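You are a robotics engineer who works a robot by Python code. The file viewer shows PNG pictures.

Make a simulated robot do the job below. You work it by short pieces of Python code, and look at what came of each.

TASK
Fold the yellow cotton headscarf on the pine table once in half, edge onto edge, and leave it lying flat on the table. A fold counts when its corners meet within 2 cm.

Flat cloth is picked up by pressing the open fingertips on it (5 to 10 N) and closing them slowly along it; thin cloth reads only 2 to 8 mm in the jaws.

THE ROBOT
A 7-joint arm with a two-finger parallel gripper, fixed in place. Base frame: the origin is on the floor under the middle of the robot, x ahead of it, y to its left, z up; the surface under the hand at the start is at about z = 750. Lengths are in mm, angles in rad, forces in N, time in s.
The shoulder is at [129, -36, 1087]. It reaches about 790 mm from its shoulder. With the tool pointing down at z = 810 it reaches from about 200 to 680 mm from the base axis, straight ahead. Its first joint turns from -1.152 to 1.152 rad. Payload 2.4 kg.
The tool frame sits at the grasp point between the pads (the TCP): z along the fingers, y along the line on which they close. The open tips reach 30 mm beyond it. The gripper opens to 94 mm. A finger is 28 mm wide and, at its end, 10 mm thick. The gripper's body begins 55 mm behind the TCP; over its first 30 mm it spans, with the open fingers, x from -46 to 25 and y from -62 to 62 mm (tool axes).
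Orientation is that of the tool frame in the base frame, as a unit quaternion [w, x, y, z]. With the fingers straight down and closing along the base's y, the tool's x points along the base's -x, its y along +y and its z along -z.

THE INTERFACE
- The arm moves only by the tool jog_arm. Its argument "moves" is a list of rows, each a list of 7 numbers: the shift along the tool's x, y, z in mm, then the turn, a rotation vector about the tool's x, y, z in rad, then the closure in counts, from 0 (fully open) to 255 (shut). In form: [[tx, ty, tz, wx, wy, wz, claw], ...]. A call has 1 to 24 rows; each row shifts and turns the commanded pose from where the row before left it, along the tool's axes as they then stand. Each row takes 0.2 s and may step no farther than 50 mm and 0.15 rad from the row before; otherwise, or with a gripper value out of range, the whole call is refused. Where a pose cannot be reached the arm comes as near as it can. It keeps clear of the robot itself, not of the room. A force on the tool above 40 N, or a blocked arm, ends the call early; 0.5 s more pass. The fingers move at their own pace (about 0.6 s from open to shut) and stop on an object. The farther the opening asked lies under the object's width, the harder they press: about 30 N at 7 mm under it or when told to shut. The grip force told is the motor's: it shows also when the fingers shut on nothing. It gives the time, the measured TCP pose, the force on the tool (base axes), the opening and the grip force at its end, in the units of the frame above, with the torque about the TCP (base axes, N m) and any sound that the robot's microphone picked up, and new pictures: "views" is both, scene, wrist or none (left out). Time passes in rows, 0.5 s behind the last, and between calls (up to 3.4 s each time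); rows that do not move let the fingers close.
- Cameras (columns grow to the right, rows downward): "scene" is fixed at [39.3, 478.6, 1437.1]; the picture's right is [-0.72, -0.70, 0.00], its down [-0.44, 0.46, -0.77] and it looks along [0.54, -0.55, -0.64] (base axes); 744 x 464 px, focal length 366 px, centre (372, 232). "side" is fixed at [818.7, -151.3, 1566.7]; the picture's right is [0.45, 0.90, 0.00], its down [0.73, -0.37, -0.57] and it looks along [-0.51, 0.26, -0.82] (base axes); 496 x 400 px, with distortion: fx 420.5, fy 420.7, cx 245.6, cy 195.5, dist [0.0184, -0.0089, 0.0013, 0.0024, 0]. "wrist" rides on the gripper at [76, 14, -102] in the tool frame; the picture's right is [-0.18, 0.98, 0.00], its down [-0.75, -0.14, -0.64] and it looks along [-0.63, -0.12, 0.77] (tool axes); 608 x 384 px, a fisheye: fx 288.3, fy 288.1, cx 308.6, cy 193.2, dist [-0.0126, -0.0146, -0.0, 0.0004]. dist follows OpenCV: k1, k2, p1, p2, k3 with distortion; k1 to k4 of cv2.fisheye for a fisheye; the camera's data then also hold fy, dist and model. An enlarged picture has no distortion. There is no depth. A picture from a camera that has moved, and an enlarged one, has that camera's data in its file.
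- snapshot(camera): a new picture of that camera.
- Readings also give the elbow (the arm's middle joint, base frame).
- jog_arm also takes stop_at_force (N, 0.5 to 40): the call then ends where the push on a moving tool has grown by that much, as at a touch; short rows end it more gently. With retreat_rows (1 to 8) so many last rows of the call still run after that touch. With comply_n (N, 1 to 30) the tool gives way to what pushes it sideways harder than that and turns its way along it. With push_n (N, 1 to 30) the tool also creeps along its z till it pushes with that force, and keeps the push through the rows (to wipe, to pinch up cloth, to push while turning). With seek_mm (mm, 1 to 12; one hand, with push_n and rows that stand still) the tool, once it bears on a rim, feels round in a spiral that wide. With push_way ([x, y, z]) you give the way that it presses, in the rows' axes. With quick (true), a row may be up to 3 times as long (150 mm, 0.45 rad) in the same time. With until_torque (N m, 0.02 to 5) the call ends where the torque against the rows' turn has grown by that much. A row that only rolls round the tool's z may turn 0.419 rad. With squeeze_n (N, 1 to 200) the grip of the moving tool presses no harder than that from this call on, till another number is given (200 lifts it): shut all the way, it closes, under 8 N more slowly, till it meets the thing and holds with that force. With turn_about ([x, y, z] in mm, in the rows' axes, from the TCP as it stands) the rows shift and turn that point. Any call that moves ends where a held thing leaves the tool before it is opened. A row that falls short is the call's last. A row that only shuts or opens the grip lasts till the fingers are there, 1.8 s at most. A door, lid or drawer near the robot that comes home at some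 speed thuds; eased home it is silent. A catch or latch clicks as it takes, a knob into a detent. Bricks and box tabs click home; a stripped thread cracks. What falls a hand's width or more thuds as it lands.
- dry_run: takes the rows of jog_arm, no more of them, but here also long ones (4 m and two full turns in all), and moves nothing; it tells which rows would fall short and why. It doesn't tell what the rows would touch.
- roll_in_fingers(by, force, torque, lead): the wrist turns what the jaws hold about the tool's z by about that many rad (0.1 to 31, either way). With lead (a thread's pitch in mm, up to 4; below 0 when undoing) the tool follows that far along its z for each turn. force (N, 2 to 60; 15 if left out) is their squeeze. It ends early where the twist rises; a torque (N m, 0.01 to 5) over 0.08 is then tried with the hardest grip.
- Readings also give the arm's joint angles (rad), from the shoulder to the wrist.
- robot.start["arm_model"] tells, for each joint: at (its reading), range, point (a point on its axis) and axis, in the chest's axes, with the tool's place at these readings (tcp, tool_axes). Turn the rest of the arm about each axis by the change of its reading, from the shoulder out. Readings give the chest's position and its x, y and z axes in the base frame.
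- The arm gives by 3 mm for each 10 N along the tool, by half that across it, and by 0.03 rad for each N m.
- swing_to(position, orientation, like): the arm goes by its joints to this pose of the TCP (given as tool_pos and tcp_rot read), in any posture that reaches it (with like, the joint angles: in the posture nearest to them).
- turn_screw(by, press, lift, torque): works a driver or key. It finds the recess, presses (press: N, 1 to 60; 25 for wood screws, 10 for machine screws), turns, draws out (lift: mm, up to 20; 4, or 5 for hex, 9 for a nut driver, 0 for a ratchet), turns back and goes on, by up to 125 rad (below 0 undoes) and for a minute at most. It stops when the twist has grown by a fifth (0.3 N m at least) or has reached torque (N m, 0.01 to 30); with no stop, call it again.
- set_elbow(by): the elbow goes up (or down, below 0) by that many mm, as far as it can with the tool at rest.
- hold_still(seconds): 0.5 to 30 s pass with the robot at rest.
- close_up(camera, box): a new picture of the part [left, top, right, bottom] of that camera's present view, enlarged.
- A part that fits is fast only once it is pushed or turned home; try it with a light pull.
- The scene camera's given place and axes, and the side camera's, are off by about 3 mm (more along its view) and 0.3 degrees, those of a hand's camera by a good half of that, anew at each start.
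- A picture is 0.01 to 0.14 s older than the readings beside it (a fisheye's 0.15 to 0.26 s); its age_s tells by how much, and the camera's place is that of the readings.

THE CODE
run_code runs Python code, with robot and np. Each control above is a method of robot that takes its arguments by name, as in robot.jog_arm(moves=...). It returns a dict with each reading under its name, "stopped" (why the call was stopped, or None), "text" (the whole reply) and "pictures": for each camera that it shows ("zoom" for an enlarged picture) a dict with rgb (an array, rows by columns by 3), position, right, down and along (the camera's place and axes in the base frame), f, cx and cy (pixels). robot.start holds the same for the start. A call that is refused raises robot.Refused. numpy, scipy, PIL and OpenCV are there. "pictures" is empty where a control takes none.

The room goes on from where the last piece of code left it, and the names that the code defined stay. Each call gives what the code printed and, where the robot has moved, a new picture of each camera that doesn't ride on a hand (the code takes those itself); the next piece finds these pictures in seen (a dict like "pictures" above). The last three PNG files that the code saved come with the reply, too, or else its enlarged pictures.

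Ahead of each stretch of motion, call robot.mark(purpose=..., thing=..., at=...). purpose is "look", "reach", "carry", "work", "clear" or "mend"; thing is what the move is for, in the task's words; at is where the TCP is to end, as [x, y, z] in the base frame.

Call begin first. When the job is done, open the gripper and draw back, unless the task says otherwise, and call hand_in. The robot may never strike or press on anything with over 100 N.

Request:
begin()

```text
The code runs in /workdir/runs/start0.
time: 0.0
tool_pos: [408.2, 154.9, 1015.3]
tcp_rot: [0.0, 0.0, 1.0, 0.0]
ft_force: [-0.1, 0.2, -0.4]
wrist_torque: [0.01, 0.0, 0.01]
grip_width: 93.7
grip_force: 0.0
joint angles: [0.271, -0.873, 0.365, 1.984, 0.0, 0.792, 0.6]
elbow: [235.9, 38.6, 1382.4]
chest position: [-0.1, 0.7, 1119.8]
chest axes: [[1.0, 0.0002, 0.0], [-0.0002, 1.0, 0.0], [0.0, 0.0, 1.0]]
at 0 s; pictures: scene, side
```

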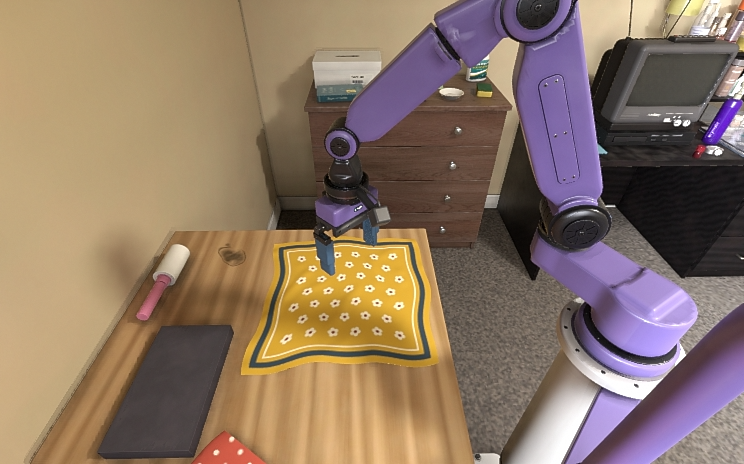

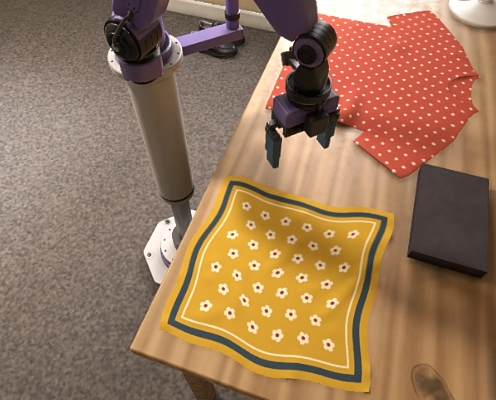

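```python
print(robot.start.keys())
print(robot.start['arm_model'])
for k,p in robot.start['pictures'].items():
    print(k,{a:(b if a!='rgb' else b.shape) for a,b in p.items()})
from PIL import Image
r=robot.close_up(camera='side',box=[140,160,420,400]); print(r['text']); zs=r['pictures']['zoom']; Image.fromarray(zs['rgb']).save('zs.png')
print({a:(b if a!='rgb' else b.shape) for a,b in zs.items()})
r=robot.close_up(camera='scene',box=[220,210,470,400]); zc=r['pictures']['zoom']; Image.fromarray(zc['rgb']).save('zc.png')
print({a:(b if a!='rgb' else b.shape) for a,b in zc.items()})
r=robot.snapshot(camera='wrist'); w=r['pictures']['wrist']; Image.fromarray(w['rgb']).save('w.png')
print({a:(b if a!='rgb' else b.shape) for a,b in w.items()})
```

```text
dict_keys(['stopped', 'text', 'time', 'tool_pos', 'tcp_rot', 'ft_force', 'wrist_torque', 'grip_width', 'grip_force', 'joint angles', 'elbow', 'chest position', 'chest axes', 'pictures', 'arm_model'])
{'at': [0.27105, -0.87249, 0.3646, 1.98479, -0.00017, 0.7922, 0.60127], 'range': [[-1.11701, 1.11701], [-2.25147, 2.25147], [-1.46608, 2.05949], [0.03491, 2.56563], [-2.86234, 2.86234], [-2.00713, 2.00713], [-3.00197, 3.00197]], 'point': [[0.0, 0.0, -113.0], [129.1, -35.9, -33.0], [129.1, -35.9, 0.0], [235.1, 36.9, 262.6], [301.0, 82.0, 221.1], [408.3, 155.7, 92.7], [408.3, 155.7, 29.7]], 'axis': [[0.0, 0.0, -1.0], [0.0, 0.0, -1.0], [-0.5658, 0.8246, 0.0], [-0.5658, 0.8246, 0.0], [0.587, 0.4028, -0.7023], [-0.5659, 0.8245, -0.0001], [0.0, -0.0001, -1.0]], 'slides': [False, False, False, False, False, False, False], 'tcp': [408.3, 155.6, -105.3], 'tool_axes': [[-1.0, -0.0002, 0.0], [-0.0002, 1.0, -0.0001], [0.0, -0.0001, -1.0]]}
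scene {'position': array([  39.3,  478.6, 1437.1]), 'right': array([-0.7181, -0.6959,  0.    ]), 'down': array([-0.4424,  0.4565, -0.7719]), 'along': array([ 0.5372, -0.5543, -0.6357]), 'f': 365.6, 'cx': 372.0, 'cy': 232.0, 'age_s': 0.023, 'rgb': (464, 744, 3)}
wrist {'position': array([ 332.4,  170.2, 1116.7]), 'right': array([ 1.847e-01,  9.828e-01, -9.000e-04]), 'down': array([ 0.7536, -0.1411,  0.642 ]), 'along': array([ 0.6308, -0.1192, -0.7668]), 'f': 288.3, 'cx': 308.6, 'cy': 193.2, 'fy': 288.1, 'dist': array([-0.0126, -0.0146, -0.    ,  0.0004]), 'model': 'fisheye', 'age_s': 0.254, 'rgb': (384, 608, 3)}
side {'position': array([ 818.7, -151.3, 1566.7]), 'right': array([0.446, 0.895, 0.   ]), 'down': array([ 0.7331, -0.3653, -0.5736]), 'along': array([-0.5134,  0.2559, -0.8191]), 'f': 420.5, 'cx': 245.6, 'cy': 195.5, 'fy': 420.7, 'dist': array([ 0.0184, -0.0089,  0.0013,  0.0024,  0.    ]), 'model': 'radial', 'age_s': 0.019, 'rgb': (400, 496, 3)}
1.65 times; it has an f, cx and cy of its own
{'position': array([ 818.7, -151.3, 1566.7]), 'right': array([0.446, 0.895, 0.   ]), 'down': array([ 0.7331, -0.3653, -0.5736]), 'along': array([-0.5134,  0.2559, -0.8191]), 'f': 694.2, 'cx': 192.0, 'cy': 58.6, 'age_s': 0.019, 'rgb': (394, 496, 3)}
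{'position': array([  39.3,  478.6, 1437.1]), 'right': array([-0.7181, -0.6959,  0.    ]), 'down': array([-0.4424,  0.4565, -0.7719]), 'along': array([ 0.5372, -0.5543, -0.6357]), 'f': 892.9, 'cx': 437.9, 'cy': 53.7, 'age_s': 0.023, 'rgb': (464, 744, 3)}
{'position': array([ 332.4,  170.2, 1116.7]), 'right': array([ 1.847e-01,  9.828e-01, -9.000e-04]), 'down': array([ 0.7536, -0.1411,  0.642 ]), 'along': array([ 0.6308, -0.1192, -0.7668]), 'f': 288.3, 'cx': 308.6, 'cy': 193.2, 'fy': 288.1, 'dist': array([-0.0126, -0.0146, -0.    ,  0.0004]), 'model': 'fisheye', 'age_s': 0.254, 'rgb': (384, 608, 3)}
at 0 s; pictures: zs.png, zc.png, w.png
```

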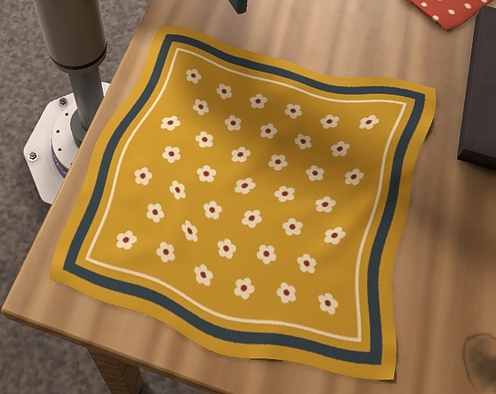

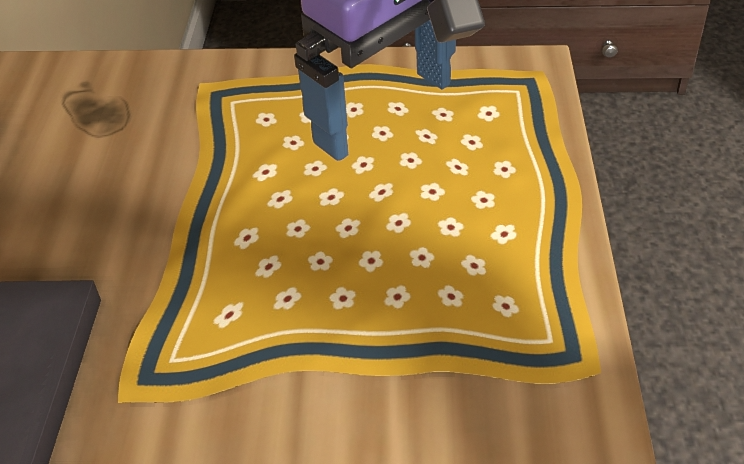

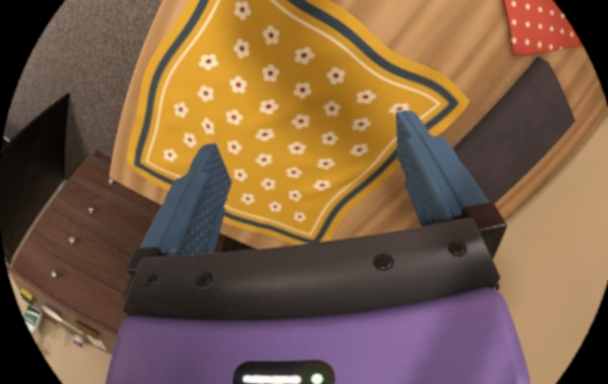

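```python
import cv2
from scipy.spatial.transform import Rotation as Rot
def proj(p,P):
    P=np.atleast_2d(P).astype(float); d=P-p['position']
    x=d@p['right']; y=d@p['down']; z=d@p['along']
    a=x/z;b=y/z
    m=p.get('model')
    if m=='fisheye':
        r=np.hypot(x,y); th=np.arctan2(r,z); k=p['dist']
        td=th*(1+k[0]*th**2+k[1]*th**4+k[2]*th**6+k[3]*th**8)
        a=x/np.maximum(r,1e-9)*td;b=y/np.maximum(r,1e-9)*td
    elif m=='radial':
        k1,k2,p1,p2,k3=p['dist']; r2=a*a+b*b; s=1+k1*r2+k2*r2**2+k3*r2**3
        a,b=a*s+2*p1*a*b+p2*(r2+2*a*a), b*s+p1*(r2+2*b*b)+2*p2*a*b
    return np.c_[p['f']*a+p['cx'],p.get('fy',p['f'])*b+p['cy']]
def ray(p,u,v):
    K=np.array([[p['f'],0,p['cx']],[0,p.get('fy',p['f']),p['cy']],[0,0,1.]])
    pt=np.array([[[u,v]]],float); m=p.get('model')
    if m=='fisheye': a,b=cv2.fisheye.undistortPoints(pt,K,np.array(p['dist'],float))[0,0]
    elif m=='radial': a,b=cv2.undistortPoints(pt,K,np.array(p['dist'],float))[0,0]
    else: a,b=(u-p['cx'])/p['f'],(v-p['cy'])/p['f']
    d=a*p['right']+b*p['down']+p['along']; return d/np.linalg.norm(d)
def onz(p,u,v,z=750):
    d=ray(p,u,v); return p['position']+d*(z-p['position'][2])/d[2]
def tri(obs):
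    A=np.zeros((3,3));b=np.zeros(3)
    for p,u,v in obs:
        d=ray(p,u,v);M=np.eye(3)-np.outer(d,d);A+=M;b+=M@p['position']
    X=np.linalg.solve(A,b)
    return X,[float(np.linalg.norm(np.cross(X-p['position'],ray(p,u,v)))) for p,u,v in obs]
def top(p,z=750,x0=150,x1=850,y0=-400,y1=300,s=1.3,grid=True):
    # picture: up = +x, left = +y
    H=int((x1-x0)*s);W=int((y1-y0)*s)
    xs=x1-(np.arange(H)+.5)/s; ys=y1-(np.arange(W)+.5)/s
    X,Y=np.meshgrid(xs,ys,indexing='ij')
    uv=proj(p,np.c_[X.ravel(),Y.ravel(),np.full(X.size,z)]).reshape(H,W,2).astype(np.float32)
    im=cv2.remap(p['rgb'],uv[...,0],uv[...,1],cv2.INTER_CUBIC)
    if grid:
        o=im.copy()
        for x in range(int(np.ceil(x0/50)*50),x1,50):
            r=int((x1-x)*s); cv2.line(o,(0,r),(W,r),(255,255,255),1); cv2.putText(im,str(x),(2,r-2),0,.4,(0,255,255),1); cv2.putText(o,str(x),(2,r-2),0,.4,(0,255,255),1)
        for y in range(int(np.ceil(y0/50)*50),y1,50):
            c=int((y1-y)*s); cv2.line(o,(c,0),(c,H),(255,255,255),1); cv2.putText(im,str(y),(c+2,12),0,.4,(0,255,255),1); cv2.putText(o,str(y),(c+2,12),0,.4,(0,255,255),1)
        im=cv2.addWeighted(im,.7,o,.3,0)
    return im
cs={'A':((161,25),(600,375)),'B':((436,87),(118,403)),'C':((396,380),(197,83)),'D':((50,277),(546,70))}
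for k,(a,b) in cs.items():
    print(k,tri([(zs,*a),(zc,*b)]),onz(zs,*a),onz(zc,*b))
S0=robot.start['pictures']
Image.fromarray(top(S0['side'])).save('t1.png');Image.fromarray(top(S0['scene'])).save('t2.png')
```

```text
A (array([227.59090726,  89.68949464, 746.35168629]), [1.7985352913406907, 1.7985352913406791]) [231.67038893  89.80150156 750.        ] [225.57449416  90.18919224 750.        ]
B (array([499.30239519, 387.33802831, 745.99701696]), [2.6091153375047647, 2.609115337504725]) [502.08098924 387.17886824 750.        ] [494.65430629 385.97851275 750.        ]
C (array([786.14342847, 112.40279524, 748.21982791]), [0.2827185195595214, 0.2827185195595223]) [786.37803059 112.06857068 750.        ] [783.97794142 113.16448834 750.        ]
D (array([ 510.04385525, -187.83648723,  747.17569195]), [2.7490410772733154, 2.74904107727326]) [ 513.12580781 -185.69816519  750.        ] [ 506.87518654 -187.80145571  750.        ]
at 0 s; pictures: t1.png, t2.png
```

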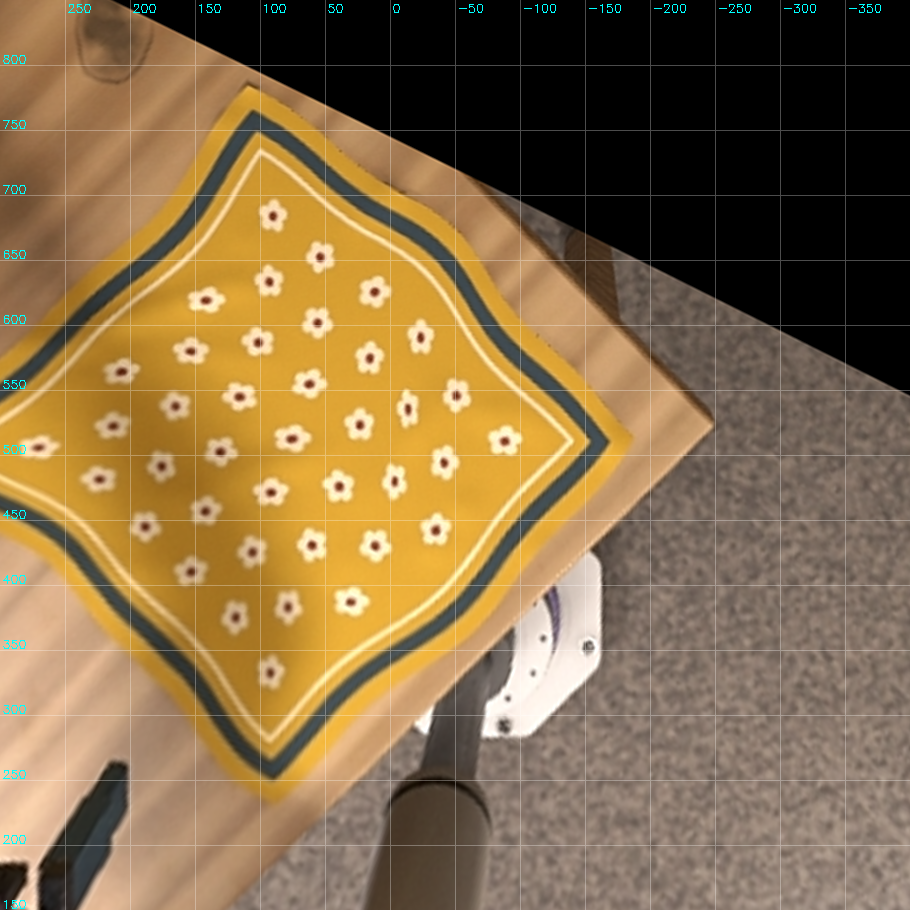

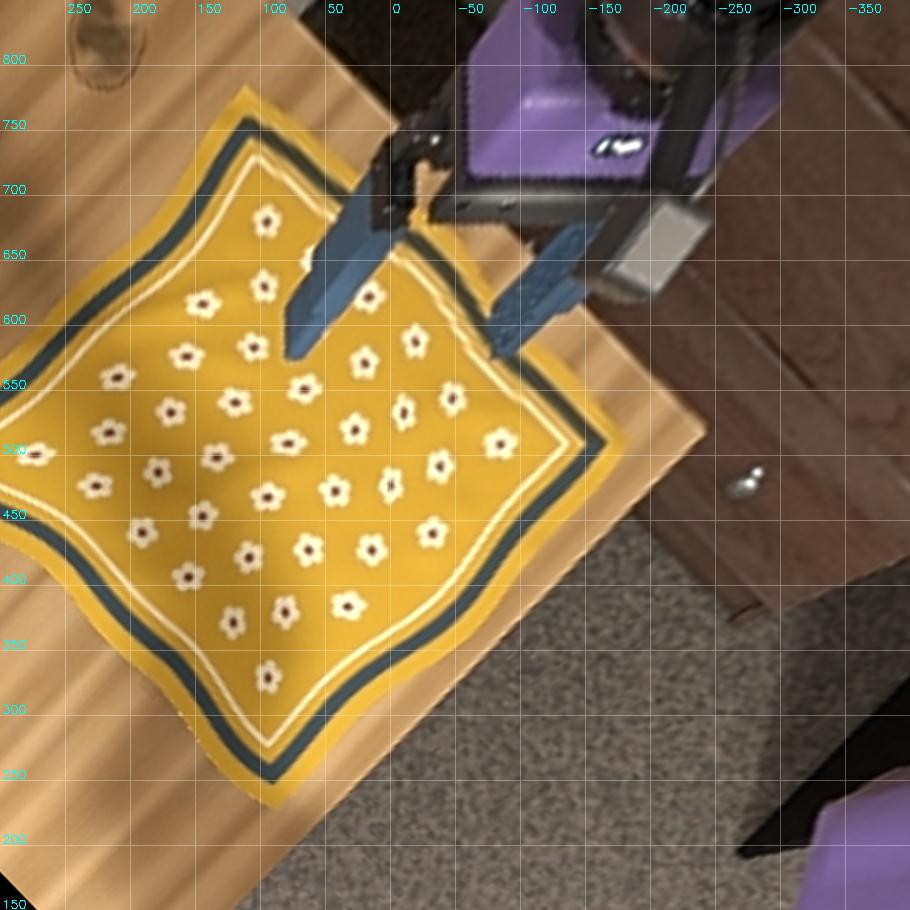

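```python
def zoom(cam,box,name=None):
    p=robot.close_up(camera=cam,box=[int(b) for b in box])['pictures']['zoom']
    if name: Image.fromarray(p['rgb']).save(name)
    return p
from scipy import ndimage as ndi
def dots(p):
    im=p['rgb'].astype(float); R,G,B=im[...,0],im[...,1],im[...,2]
    m=(G/R<0.55)&(R>70)&(R>B*1.6)
    l,n=ndi.label(m); out=[]
    for i in range(1,n+1):
        yy,xx=np.nonzero(l==i)
        if 5<len(yy)<200: out.append((xx.mean(),yy.mean()))
    return out
ds=dots(zs);dc=dots(zc)
Ps=np.array([onz(zs,*d) for d in ds]);Pc=np.array([onz(zc,*d) for d in dc])
FL=[]
for i,p in enumerate(Ps):
    j=np.argmin(np.linalg.norm(Pc-p,axis=1))
    if np.linalg.norm(Pc[j]-p)<25:
        X,e=tri([(zs,*ds[i]),(zc,*dc[j])]); FL.append(X); print(X.round(1),np.round(e,1))
a=zoom('side',[150,270,270,370],'a.png');b=zoom('side',[260,300,390,400],'b.png');c=zoom('scene',[230,320,350,395],'c.png')
```

```text
[329.6  92.8 746.2] [1.2 1.2]
[372.6 119.3 745.9] [1.1 1.1]
[407.6 153.8 745.7] [1.3 1.3]
[380.4  79.  745.9] [0.9 0.9]
[442.4 189.4 745.5] [1.1 1.1]
[478.8 224.7 745.1] [1.1 1.1]
[503.3 272.1 744.8] [1.1 1.1]
[384.6  30.7 746.3] [0.8 0.8]
[422.8 106.6 745.4] [0.9 0.9]
[454.7 142.9 746. ] [0.9 0.9]
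[428.3  60.7 745.6] [0.7 0.7]
[489.1 176.9 745.2] [0.9 0.9]
[520.2 214.4 744.8] [1.1 1.1]
[428.1  12.  746. ] [0.6 0.6]
[469.1  92.6 745.7] [0.7 0.7]
[500.4 131.7 745.5] [0.8 0.8]
[535.5 166.5 745. ] [0.8 0.8]
[473.7  39.9 745.4] [0.5 0.5]
[440.5 -34.6 746.7] [0.4 0.4]
[562.3 208.3 745.1] [0.8 0.8]
[510.7  76.2 745.6] [0.5 0.5]
[477.8  -3.  746.1] [0.4 0.4]
[542.9 116.8 745. ] [0.8 0.8]
[578.2 154.5 745.4] [0.9 0.9]
[521.2  24.1 745.4] [0.4 0.4]
[492.3 -41.  745.8] [0.2 0.2]
[552.9  63.2 745.2] [0.5 0.5]
[585.2 102.4 745.5] [0.5 0.5]
[533.7 -13.2 746.1] [0.3 0.3]
[617.8 142.6 746.6] [0.5 0.5]
[509.3 -87.9 746. ] [0.1 0.1]
[572.7  16.6 745.1] [0.2 0.2]
[544.6 -50.4 746.2] [0.1 0.1]
[632.   94.3 745.4] [0.2 0.2]
[588.8 -22.7 745.2] [0.1 0.1]
[624.2  12.9 745. ] [0.1 0.1]
[682.9  91.9 744.6] [0.1 0.1]
at 0 s; pictures: a.png, b.png, c.png
```

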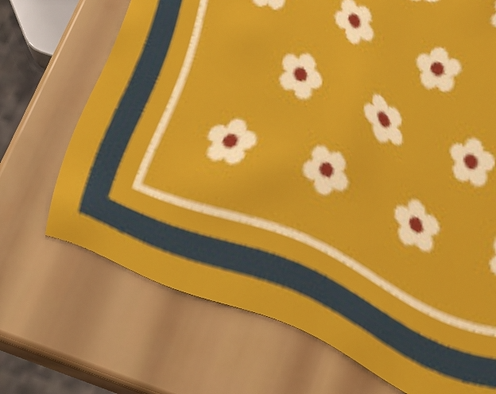

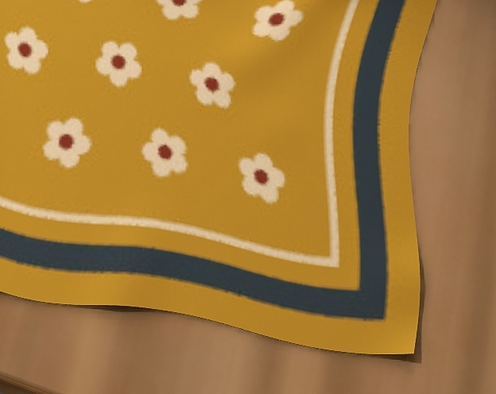

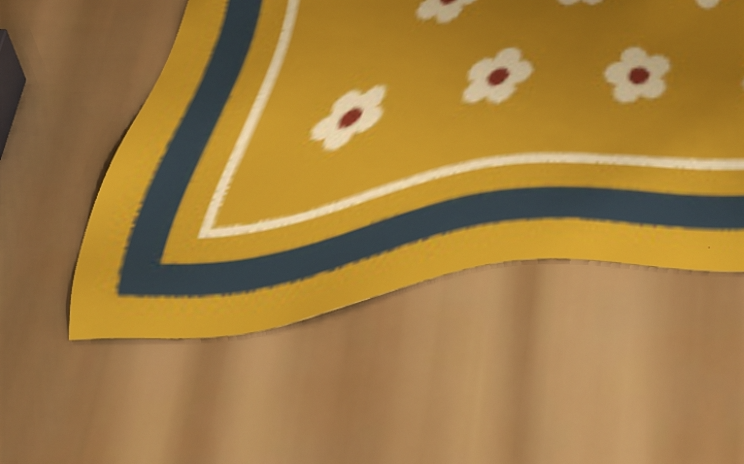

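```python
import time,os
print(os.cpu_count())
Image.fromarray(top(S0['side'],z=746,x0=0,x1=900,y0=-300,y1=700,s=1.0)).save('t1.png')
def Rq(q): return Rot.from_quat([q[1],q[2],q[3],q[0]])
cur=robot.start
def Rtool(yaw,lean=0,ldir=None):
    # yaw: heading of the tool's -x in the base; lean: finger tips swing toward ldir (heading)
    R=Rot.from_euler('z',yaw)*Rq([0,0,1,0])
    if lean:
        d=np.array([np.cos(ldir),np.sin(ldir),0]); ax=np.cross([0,0,-1],d)
        R=Rot.from_rotvec(ax*lean)*R
    return R
def row(p0,R0,p1,R1,g):
    return [*R0.inv().apply(np.array(p1)-p0),*(R0.inv()*R1).as_rotvec(),g]
p0=np.array(cur['tool_pos']);R0=Rq(cur['tcp_rot'])
for nm,p,yaw in [('A',(250,90,780),0),('B',(499,365,780),0),('C',(765,112,780),0),('D',(510,-165,780),0),('mAB',(365,225,780),-.75),('mBC',(625,225,780),-.75),('mCD',(650,-30,780),-.75),('mAD',(375,-45,780),-.75),('mAB',(365,225,780),.8),('mBC',(625,225,780),.8),('mCD',(650,-30,780),.8),('mAD',(375,-45,780),.8)]:
    r=robot.dry_run(moves=[[float(v) for v in row(p0,R0,p,Rtool(yaw),0)]]); print(nm,yaw,r['text'])
```

```text
2
A 0 every row is in reach
B 0 every row is in reach
C 0 would fall short: row 1 (row 1: the arm can't take that pose from this posture; short by 105.0 mm and 0.0 rad; no clear posture reaches the last pose from here)
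D 0 every row is in reach
mAB -0.75 every row is in reach
mBC -0.75 every row is in reach
mCD -0.75 every row is in reach
mAD -0.75 every row is in reach
mAB 0.8 every row is in reach
mBC 0.8 every row is in reach
mCD 0.8 every row is in reach
mAD 0.8 every row is in reach
at 0 s; pictures: scene, side, t1.png
```

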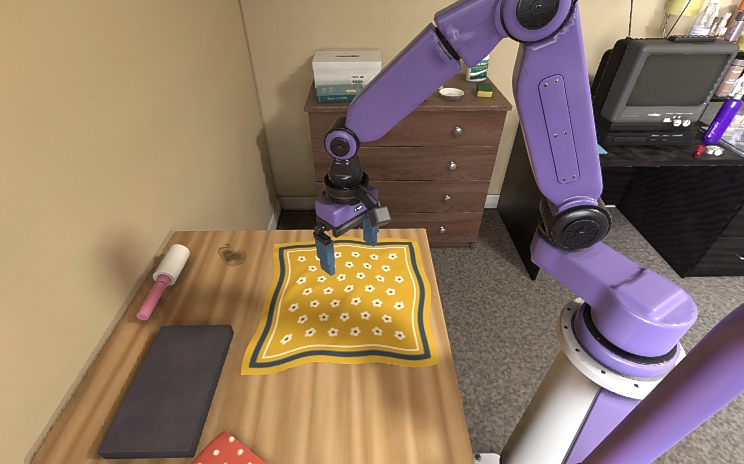

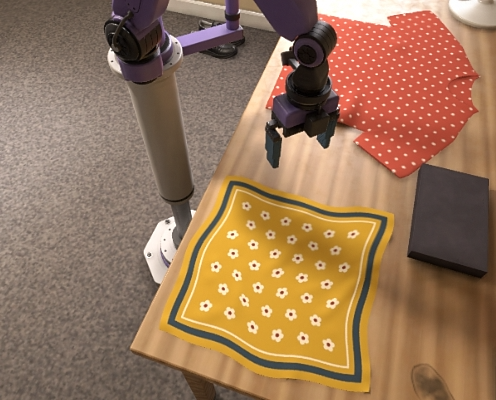

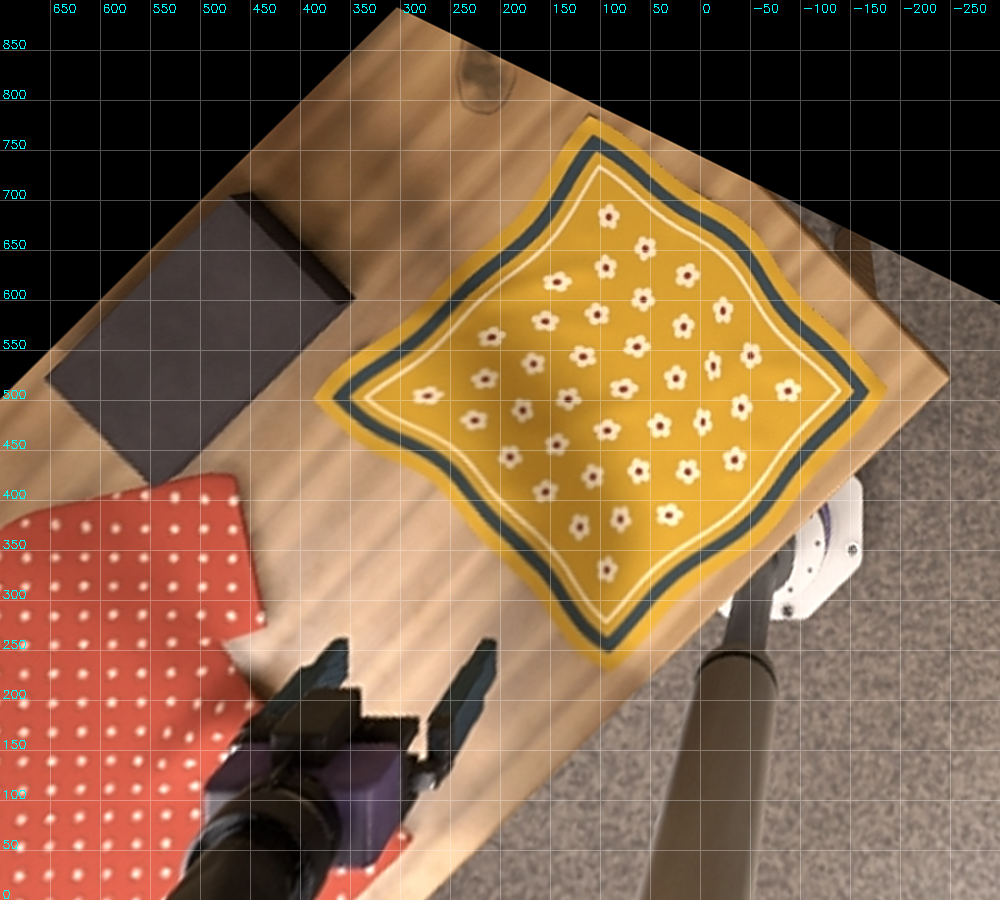

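```python
src='''
import numpy as np, scipy.sparse as sp
from scipy.spatial import cKDTree
class Cloth:
    def __init__(s,n=15,L=.4,Lb=.025,ks=400.,shear=1.,mu=.6,muc=.5,selfc=True):
        s.n=n;s.h=h=L/(n-1);s.mu=mu;s.muc=muc;s.selfc=selfc
        I,J=np.meshgrid(range(n),range(n),indexing='ij')
        s.x=np.c_[I.ravel()*h,J.ravel()*h,np.zeros(n*n)];s.X=s.x.copy();s.v=np.zeros_like(s.x)
        T=[]
        for i in range(n-1):
            for j in range(n-1):
                a,b,c,d=i*n+j,(i+1)*n+j,(i+1)*n+j+1,i*n+j+1
                T+= [(a,b,c),(a,c,d)] if (i+j)%2==0 else [(a,b,d),(b,c,d)]
        s.T=T=np.array(T);E={}
        for t in T:
            for k in range(3): E.setdefault(tuple(sorted((t[k],t[(k+1)%3]))),[]).append(t[(k+2)%3])
        e=np.array(list(E));N=n*n
        s.D=sp.csr_matrix((np.r_[np.ones(len(e)),-np.ones(len(e))],(np.r_[range(len(e)),range(len(e))],np.r_[e[:,0],e[:,1]])),shape=(len(e),N));s.Dt=s.D.T.tocsr()
        s.l0=np.linalg.norm(s.D@s.x,axis=1)
        # unit mass per vertex
        s.k=np.where(s.l0>h*1.2,shear,1.)*ks*1000
        Q=np.zeros((N,N));B=9.81*Lb**3/h**2
        def cot(a,b): return a@b/np.linalg.norm(np.cross(a,b))
        for (a,b),o in E.items():
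            if len(o)==2:
                x0,x1,x2,x3=s.x[[a,b,*o]];e0=x1-x0;e1=x2-x0;e2=x3-x0;e3=x2-x1;e4=x3-x1
                c1,c2,c3,c4=cot(e0,e1),cot(e0,e2),cot(-e0,e3),cot(-e0,e4)
                K=np.array([c3+c4,c1+c2,-c1-c3,-c2-c4]);ix=[a,b,*o]
                Q[np.ix_(ix,ix)]+=B*np.outer(K,K)/(h*h)
        s.Q=sp.csr_matrix(Q);s.pin=None;s.dt=4e-4;s.step_i=0;s.pairs=None;s.side={}
        s.cen=s.X[T].mean(1);s.th=.005
    def cand(s):
        x=s.x;T=s.T;c=x[T].mean(1)
        M=cKDTree(x).sparse_distance_matrix(cKDTree(c),s.h*.95,output_type='ndarray');i,t=M['i'],M['j']
        k=np.linalg.norm(s.X[i]-s.cen[t],axis=1)>s.h*1.1;i,t=i[k],t[k]
        if len(i)==0: s.pairs=None;return
        a,b,c=x[T[t,0]],x[T[t,1]],x[T[t,2]];nn=np.cross(b-a,c-a);A=np.linalg.norm(nn,axis=1);nn/=A[:,None];p=x[i]
        w=np.c_[(np.cross(b-p,c-p)*nn).sum(1),(np.cross(c-p,a-p)*nn).sum(1),(np.cross(a-p,b-p)*nn).sum(1)]/A[:,None]
        d=((p-a)*nn).sum(1);k=(w.min(1)>-.08)&(abs(d)<.014)
        if not k.any(): s.pairs=None;return
        i,t,w,nn,d=i[k],t[k],w[k],nn[k],d[k];m=len(i);nn*=np.sign(d+1e-12)[:,None]
        G=sp.csr_matrix((np.c_[np.ones(m),-w].ravel(),(np.repeat(np.arange(m),4),np.c_[i,T[t]].ravel())),shape=(m,len(x)))
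        s.pairs=(G,G.T.tocsr(),nn)
    def step(s,tgt=None):
        x,v,dt=s.x,s.v,s.dt
        d=s.D@x;l=np.sqrt((d*d).sum(1));u=d/l[:,None]
        f=-(s.Dt@(u*(s.k*(l-s.l0)+60*((s.D@v)*u).sum(1))[:,None]))-s.Q@(x+.002*v)-3*v
        f[:,2]-=9.81
        if s.selfc:
            if s.step_i%12==0:s.cand()
            if s.pairs is not None:
                G,Gt,nn=s.pairs;r=G@v;vn=(r*nn).sum(1);pen=s.th-((G@x)*nn).sum(1)
                fn=np.maximum(0,(4e4*pen-40*vn))*(pen>0);vt=r-vn[:,None]*nn;sv=np.sqrt((vt*vt).sum(1))+1e-9
                f+=Gt@(nn*fn[:,None]-vt*np.minimum(s.muc*fn/sv,300)[:,None])
        s.step_i+=1
        v+=f*dt
        dn=np.maximum(0,-(x[:,2]/dt+v[:,2]));v[:,2]+=dn
        sv=np.hypot(v[:,0],v[:,1])+1e-12;v[:,:2]*=np.maximum(0,1-s.mu*dn/sv)[:,None]
        if tgt is not None: v[s.pin]=(tgt-x[s.pin])/dt
        x+=v*dt
    def carry(s,pin,pts,speed=.2):
        s.pin=pin;off=s.x[pin]-s.x[pin].mean(0);P=np.vstack([s.x[pin].mean(0),pts]);c=np.r_[0,np.cumsum(np.linalg.norm(np.diff(P,axis=0),axis=1))]
        S=np.arange(0,c[-1],speed*s.dt);W=np.c_[[np.interp(S,c,P[:,k]) for k in range(3)]].T
        for w in W:s.step(w+off)
        for _ in range(500):s.step(W[-1]+off)
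    def rest(s,t=.6):
        for _ in range(int(t/s.dt)):s.step()
    def draw(s,sz=300):
        import cv2
        im=np.full((sz,sz,3),255,np.uint8);x=s.x;T=s.T;nn=np.cross(x[T[:,1]]-x[T[:,0]],x[T[:,2]]-x[T[:,0]]);nn/=np.linalg.norm(nn,axis=1)[:,None]
        f=lambda p:((p[...,:2]+.08)/.56*sz).astype(np.int32)
        for t in np.argsort(x[T][:,:,2].mean(1)):
            c=np.array((230,190,40) if nn[t,2]>0 else (80,140,230))*(.45+.55*abs(nn[t,2]))
            cv2.fillConvexPoly(im,f(x[T[t]]),c.tolist());cv2.polylines(im,[f(x[T[t]])],True,(c*.8).tolist())
        n=s.n
        for k,c in ((0,(0,160,0)),(n-1,(0,160,0)),(n*(n-1),(255,0,0)),(n*n-1,(255,0,0))):cv2.circle(im,tuple(int(q) for q in f(x[k])),3,c,-1)
        e=[np.linalg.norm((x[0]-x[n*(n-1)])[:2]),np.linalg.norm((x[n-1]-x[-1])[:2])]
        cv2.putText(im,'%d %d z%d'%(e[0]*1e3,e[1]*1e3,x[:,2].max()*1e3),(3,14),0,.45,(0,0,0),1)
        return im
def arc(a,b,H,n=24,zend=.012):
    t=np.linspace(0,np.pi,n)[1:];u=(1-np.cos(t))/2
    return np.c_[a[0]+(b[0]-a[0])*u,a[1]+(b[1]-a[1])*u,H*np.sin(t)+zend*u]
'''
open('mycloth.py','w').write(src); exec(src)
t=time.time();ims=[]
for Lb in (.015,.03):
    rw=[]
    for H in (.06,.12,.18):
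        c=Cloth(Lb=Lb);n=c.n;c.carry([n*(n-1)+n//2],arc((.4,.2),(0,.2),H));c.rest();rw.append(c.draw())
    ims.append(np.hstack(rw));print(time.time()-t)
Image.fromarray(np.vstack(ims)).save('s.png')
```

```text
15.112736940383911
33.88983201980591
at 0 s; pictures: s.png
```

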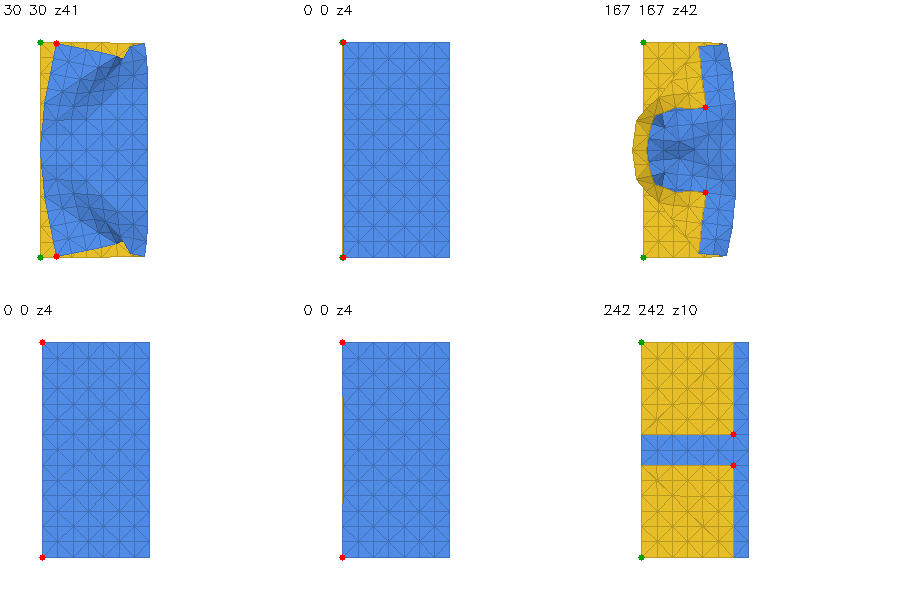

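```python
t=time.time();ims=[]
for Lb,sh in ((.01,1),(.02,.002),(.02,.0002),(.05,1)):
    rw=[]
    for H in (.06,.09,.12,.145):
        c=Cloth(Lb=Lb,shear=sh,n=13);n=c.n;c.carry([n*(n-1)+n//2],arc((.4,.2),(0,.2),H));c.rest(.4);rw.append(c.draw(240))
    ims.append(np.hstack(rw));print(time.time()-t)
Image.fromarray(np.vstack(ims)).save('s.png')
```

```text
23.078797578811646
44.005500078201294
65.38752102851868
84.89400839805603
at 0 s; pictures: s.png
```

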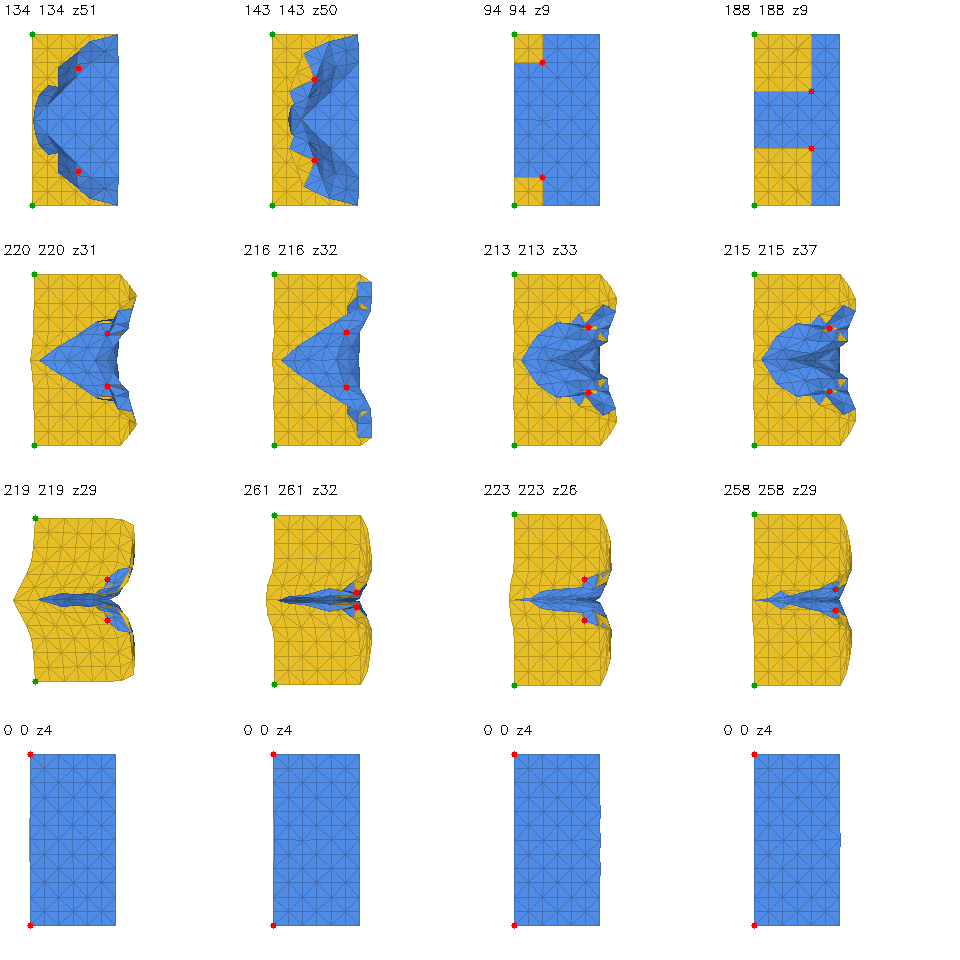

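```python
t=time.time();ims=[]
for Lb,sh in ((.01,1),(.02,1),(.02,.002),(.05,1)):
    rw=[]
    for H in (.06,.12):
        c=Cloth(Lb=Lb,shear=sh,n=13);n=c.n;c.carry([n*(n-1)],arc((.4,0),(0,0),H));c.rest(.3);rw.append(c.draw(240))
        c.carry([n*n-1],arc(c.x[-1],c.x[n-1],H*.7));c.rest(.3);rw.append(c.draw(240))
    ims.append(np.hstack(rw));print(time.time()-t)
Image.fromarray(np.vstack(ims)).save('s.png')
```

```text
16.36682939529419
28.6385018825531
44.328803300857544
57.698604583740234
at 0 s; pictures: s.png
```

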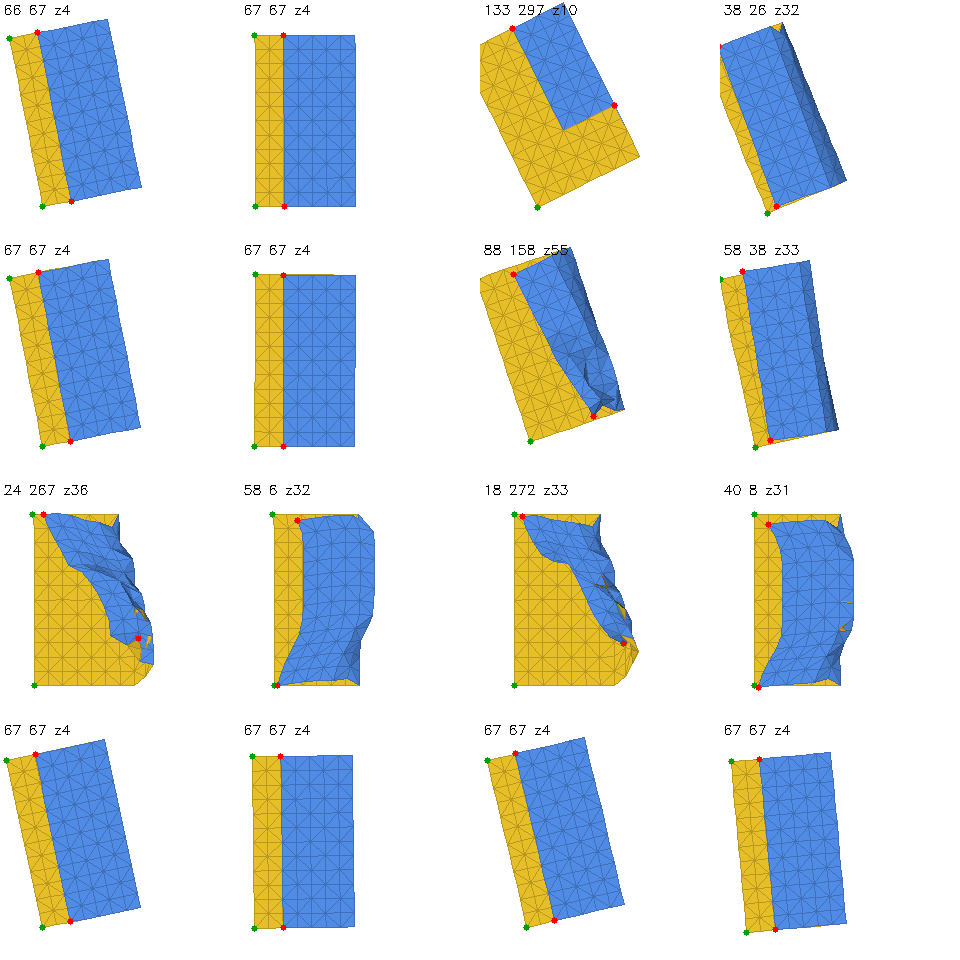

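```python
def zoom_at(cam,P,half=45,name=None):
    p0=S0[cam]; u,v=proj(p0,P)[0]; H,W=p0['rgb'].shape[:2]; hw=half; hh=half*H/W
    l=min(max(u-hw,0),W-2*hw); t=min(max(v-hh,0),H-2*hh)
    return zoom(cam,[l,t,l+2*hw,t+2*hh],name)
C0={'A':(228,90),'B':(499,387),'C':(786,112),'D':(510,-188)}
rows=[]
for cam,hf in (('side',42),('scene',62)):
    rw=[]
    for k,c in C0.items():
        z=zoom_at(cam,[*c,746],hf)
        rw.append(top(z,746,c[0]-40,c[0]+40,c[1]-40,c[1]+40,s=3.5))
    rows.append(np.hstack(rw))
Image.fromarray(np.vstack(rows)).save('a.png')
z=zoom_at('side',[660,-30,746],60,'b.png')
z=zoom_at('side',[640,230,746],60,'c.png')
```

```text
at 0 s; pictures: a.png, b.png, c.png
```

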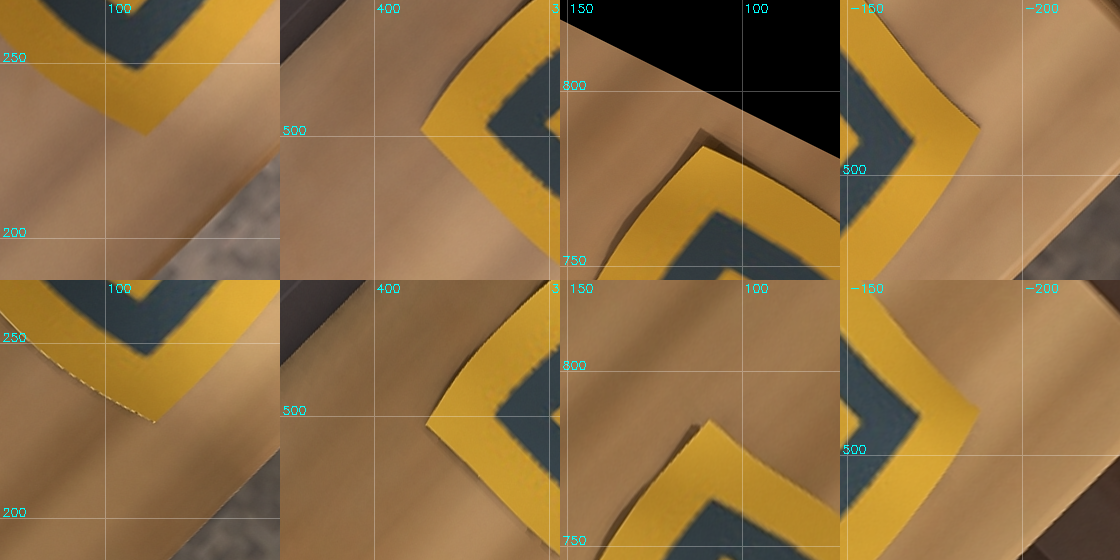

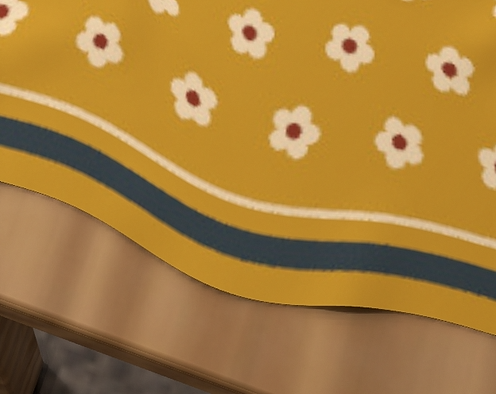

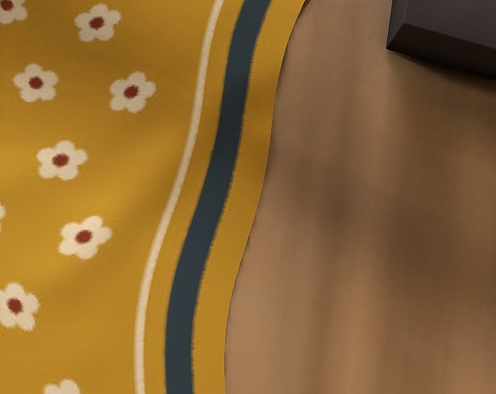

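```python
from scipy.spatial.transform import Slerp
A0=np.array([228.5,87]);B0=np.array([500,386.]);Cc0=np.array([785,110.5]);D0=np.array([513,-187.5])
mCD=(Cc0+D0)/2;mAB=(A0+B0)/2
e=(Cc0-D0)/np.linalg.norm(Cc0-D0); nout=np.array([e[1],-e[0]])
# edge position on the bisector
z=zoom_at('side',[*mCD,746],60); z2=zoom_at('scene',[*mCD,746],70)
for zz in (z,z2):
    ts=np.arange(0,50,.5); uv=proj(zz,np.c_[mCD[None]+ts[:,None]*nout,np.full(len(ts),746)])
    col=np.array([zz['rgb'][int(round(v)),int(round(u))] for u,v in uv]).astype(float)
    yel=(col[:,2]/col[:,0]<.35); print('edge t',ts[yel].max())
U=(mAB-mCD)/np.linalg.norm(mAB-mCD); print(mCD,mAB,U,nout,np.linalg.norm(mAB-mCD))
YAW=np.arctan2(U[1],U[0])-np.pi/2; print(YAW)
def claw(w): return float(np.clip(255*(1-w/94),0,255))
def state():
    return np.array(cur['tool_pos'],float),Rq(cur['tcp_rot'])
def rows_of(poses):
    p,R=state();out=[]
    for p1,R1,g in poses:
        out.append([float(v) for v in row(p,R,p1,R1,g)]);p=np.array(p1,float);R=R1
    return out
def show(r):
    print({k:r.get(k) for k in ('stopped','time','tool_pos','tcp_rot','ft_force','grip_width','grip_force','joint angles')})
def go(poses,**kw):
    global cur
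    cur=robot.jog_arm(moves=rows_of(poses),**kw);show(cur);return cur
def bez(P,t):
    P=[np.array(p,float) for p in P]
    while len(P)>1:P=[a*(1-t)+b*t for a,b in zip(P,P[1:])]
    return P[0]
def glide(ctrl,R1,g0,g1,n):
    p,R=state();sl=Slerp([0,1],Rot.concatenate([R,R1]));out=[]
    for i in range(1,n+1):
        s=(1-np.cos(np.pi*i/n))/2
        out.append((bez([p,*ctrl],s),sl(s),g0+(g1-g0)*s))
    return out
G=mCD+nout*(-19)
ps=glide([[*G,930],[*G,797]],Rtool(YAW),0,claw(60),16)
rs=np.array(rows_of(ps));print(np.linalg.norm(rs[:,:3],axis=1).max(),np.linalg.norm(rs[:,3:6],axis=1).max(),G)
print(robot.dry_run(moves=rs.tolist())['text'])
# check the release posture too
p0,R0=state()
for lean in (.5,.75):
    print(robot.dry_run(moves=rows_of([([*G,780],Rtool(YAW),0),([*(mCD+U*200),880],Rtool(YAW,lean*.7,YAW-np.pi/2),0),([*mAB,790],Rtool(YAW,lean,YAW-np.pi/2),0),([*(mAB+U*80),850],Rtool(YAW,lean,YAW-np.pi/2),0)]))['text'])
```

```text
edge t 25.0
edge t 24.0
[649.  -38.5] [364.25 236.5 ] [-0.7193144   0.69468467] [ 0.7385928  -0.67415182] 395.86306028726653
0.8028148925034619
40.52380194055269 0.07831070794892192 [634.96673678 -25.69111545]
every row is in reach
every row is in reach
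every row is in reach
at 0 s; pictures: scene, side, 031_zoom.png, 032_zoom.png
```

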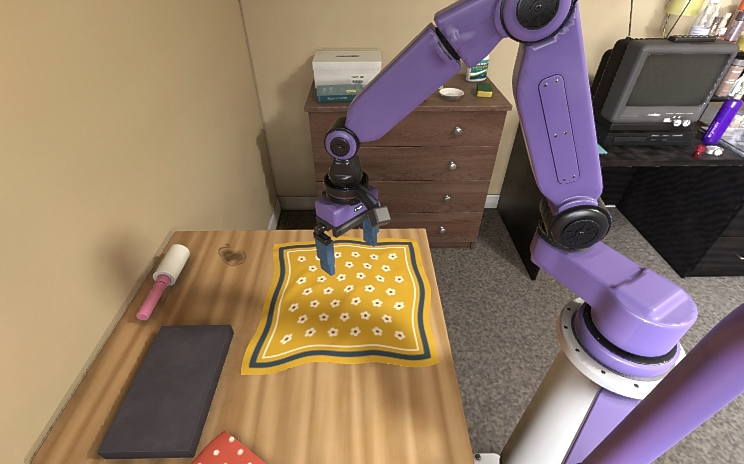

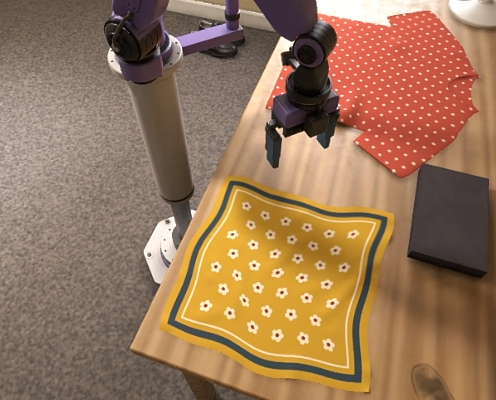

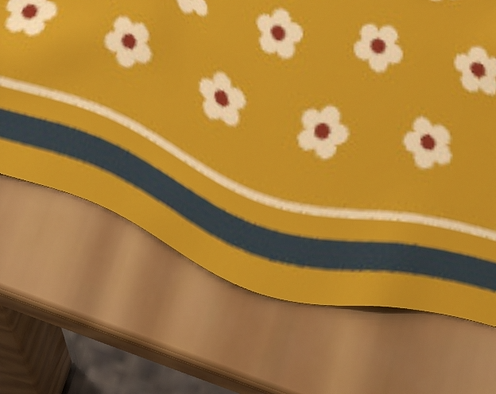

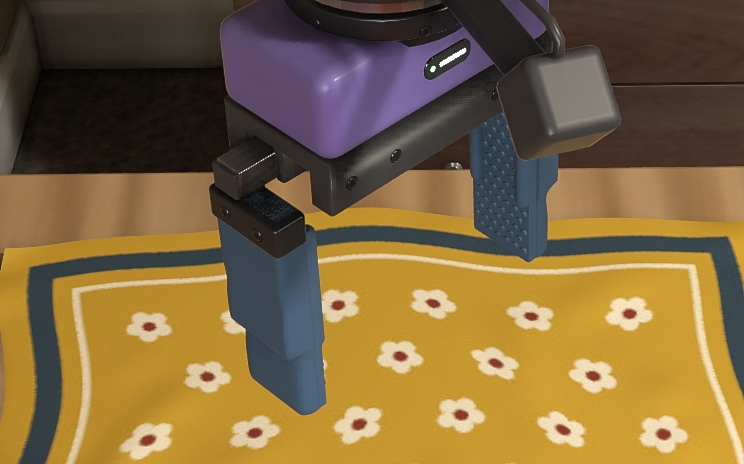

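```python
G=mCD+nout*(-16)
robot.mark(purpose='reach',thing='yellow headscarf, middle of its edge',at=[*map(float,G),778.])
ps=glide([[*G,930],[*G,795]],Rtool(YAW),0,claw(60),15)
r=go(ps,views='wrist'); Image.fromarray(r['pictures']['wrist']['rgb']).save('w.png')
z=zoom_at('side',[*G,760],70,'a.png');z=zoom_at('scene',[*G,760],70,'b.png')
```

```text
{'stopped': None, 'time': 3.5, 'tool_pos': [638.0, -27.3, 794.0], 'tcp_rot': [-0.002, -0.391, 0.92, 0.001], 'ft_force': [0.3, -0.2, -0.4], 'grip_width': 60.0, 'grip_force': 0.1, 'joint angles': [0.354, -0.391, 1.389, 0.887, 0.002, 0.869, -0.77]}
at 3 s; pictures: scene, side, w.png, a.png, b.png
```

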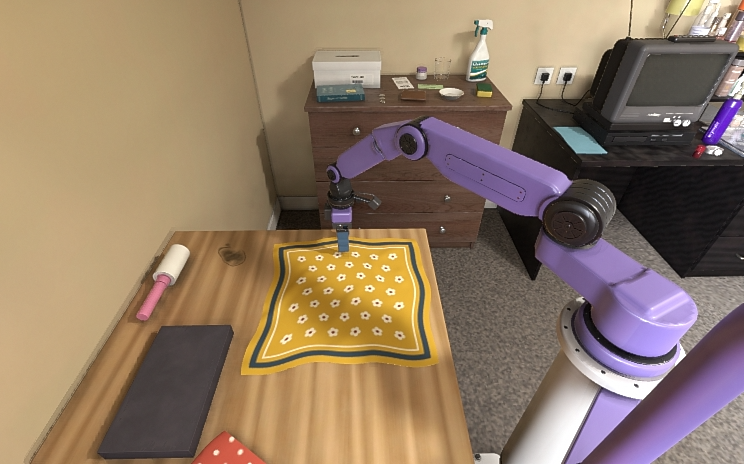

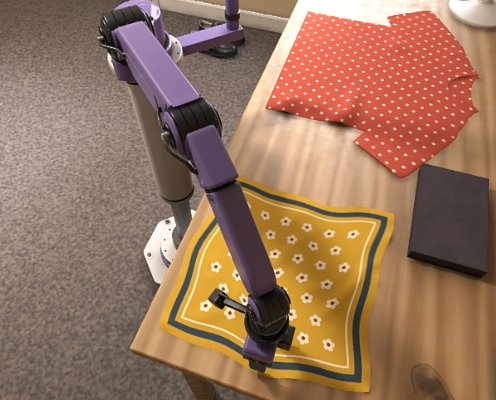

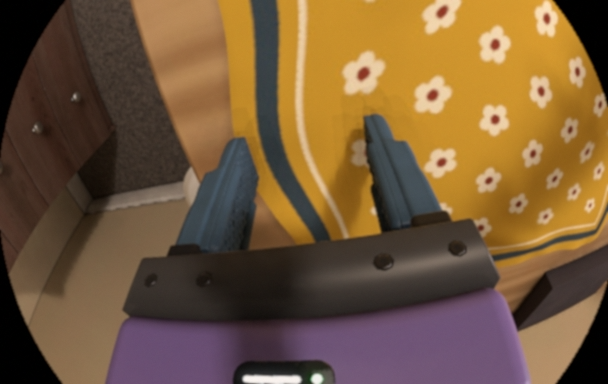

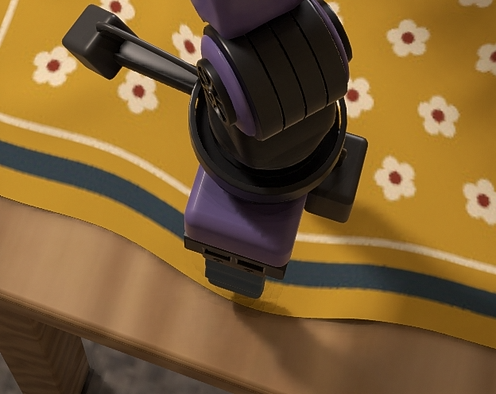

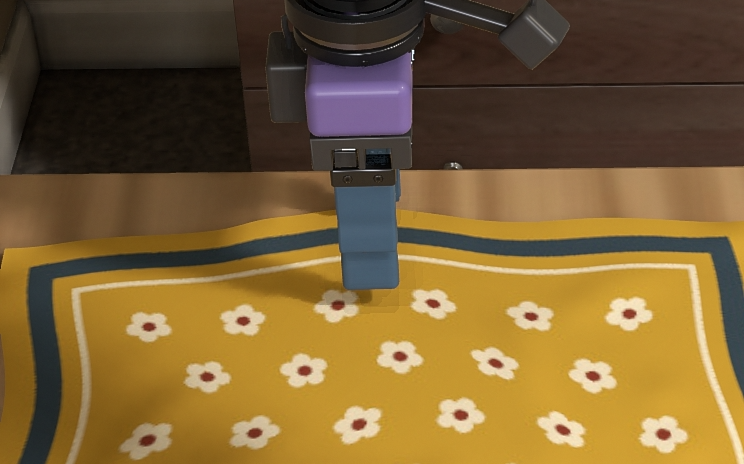

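```python
w=r['pictures']['wrist']
def foot(im,x1,y1,s,gap):
    p,R=state()
    for sg in (-1,1):
        q=np.array([p+R.apply([a,sg*b,30]) for a,b in ((-14,gap/2),(14,gap/2),(14,gap/2+10),(-14,gap/2+10))])
        cv2.polylines(im,[np.c_[(y1-q[:,1])*s,(x1-q[:,0])*s].astype(np.int32)],True,(255,0,0),1)
    return im
ims=[foot(top(pp,zz,540,720,-120,60,s=3),720,60,3,60) for pp,zz in ((w,748),(zs,746))]
Image.fromarray(np.hstack(ims)).save('a.png')
```

```text
at 3 s; pictures: a.png
```

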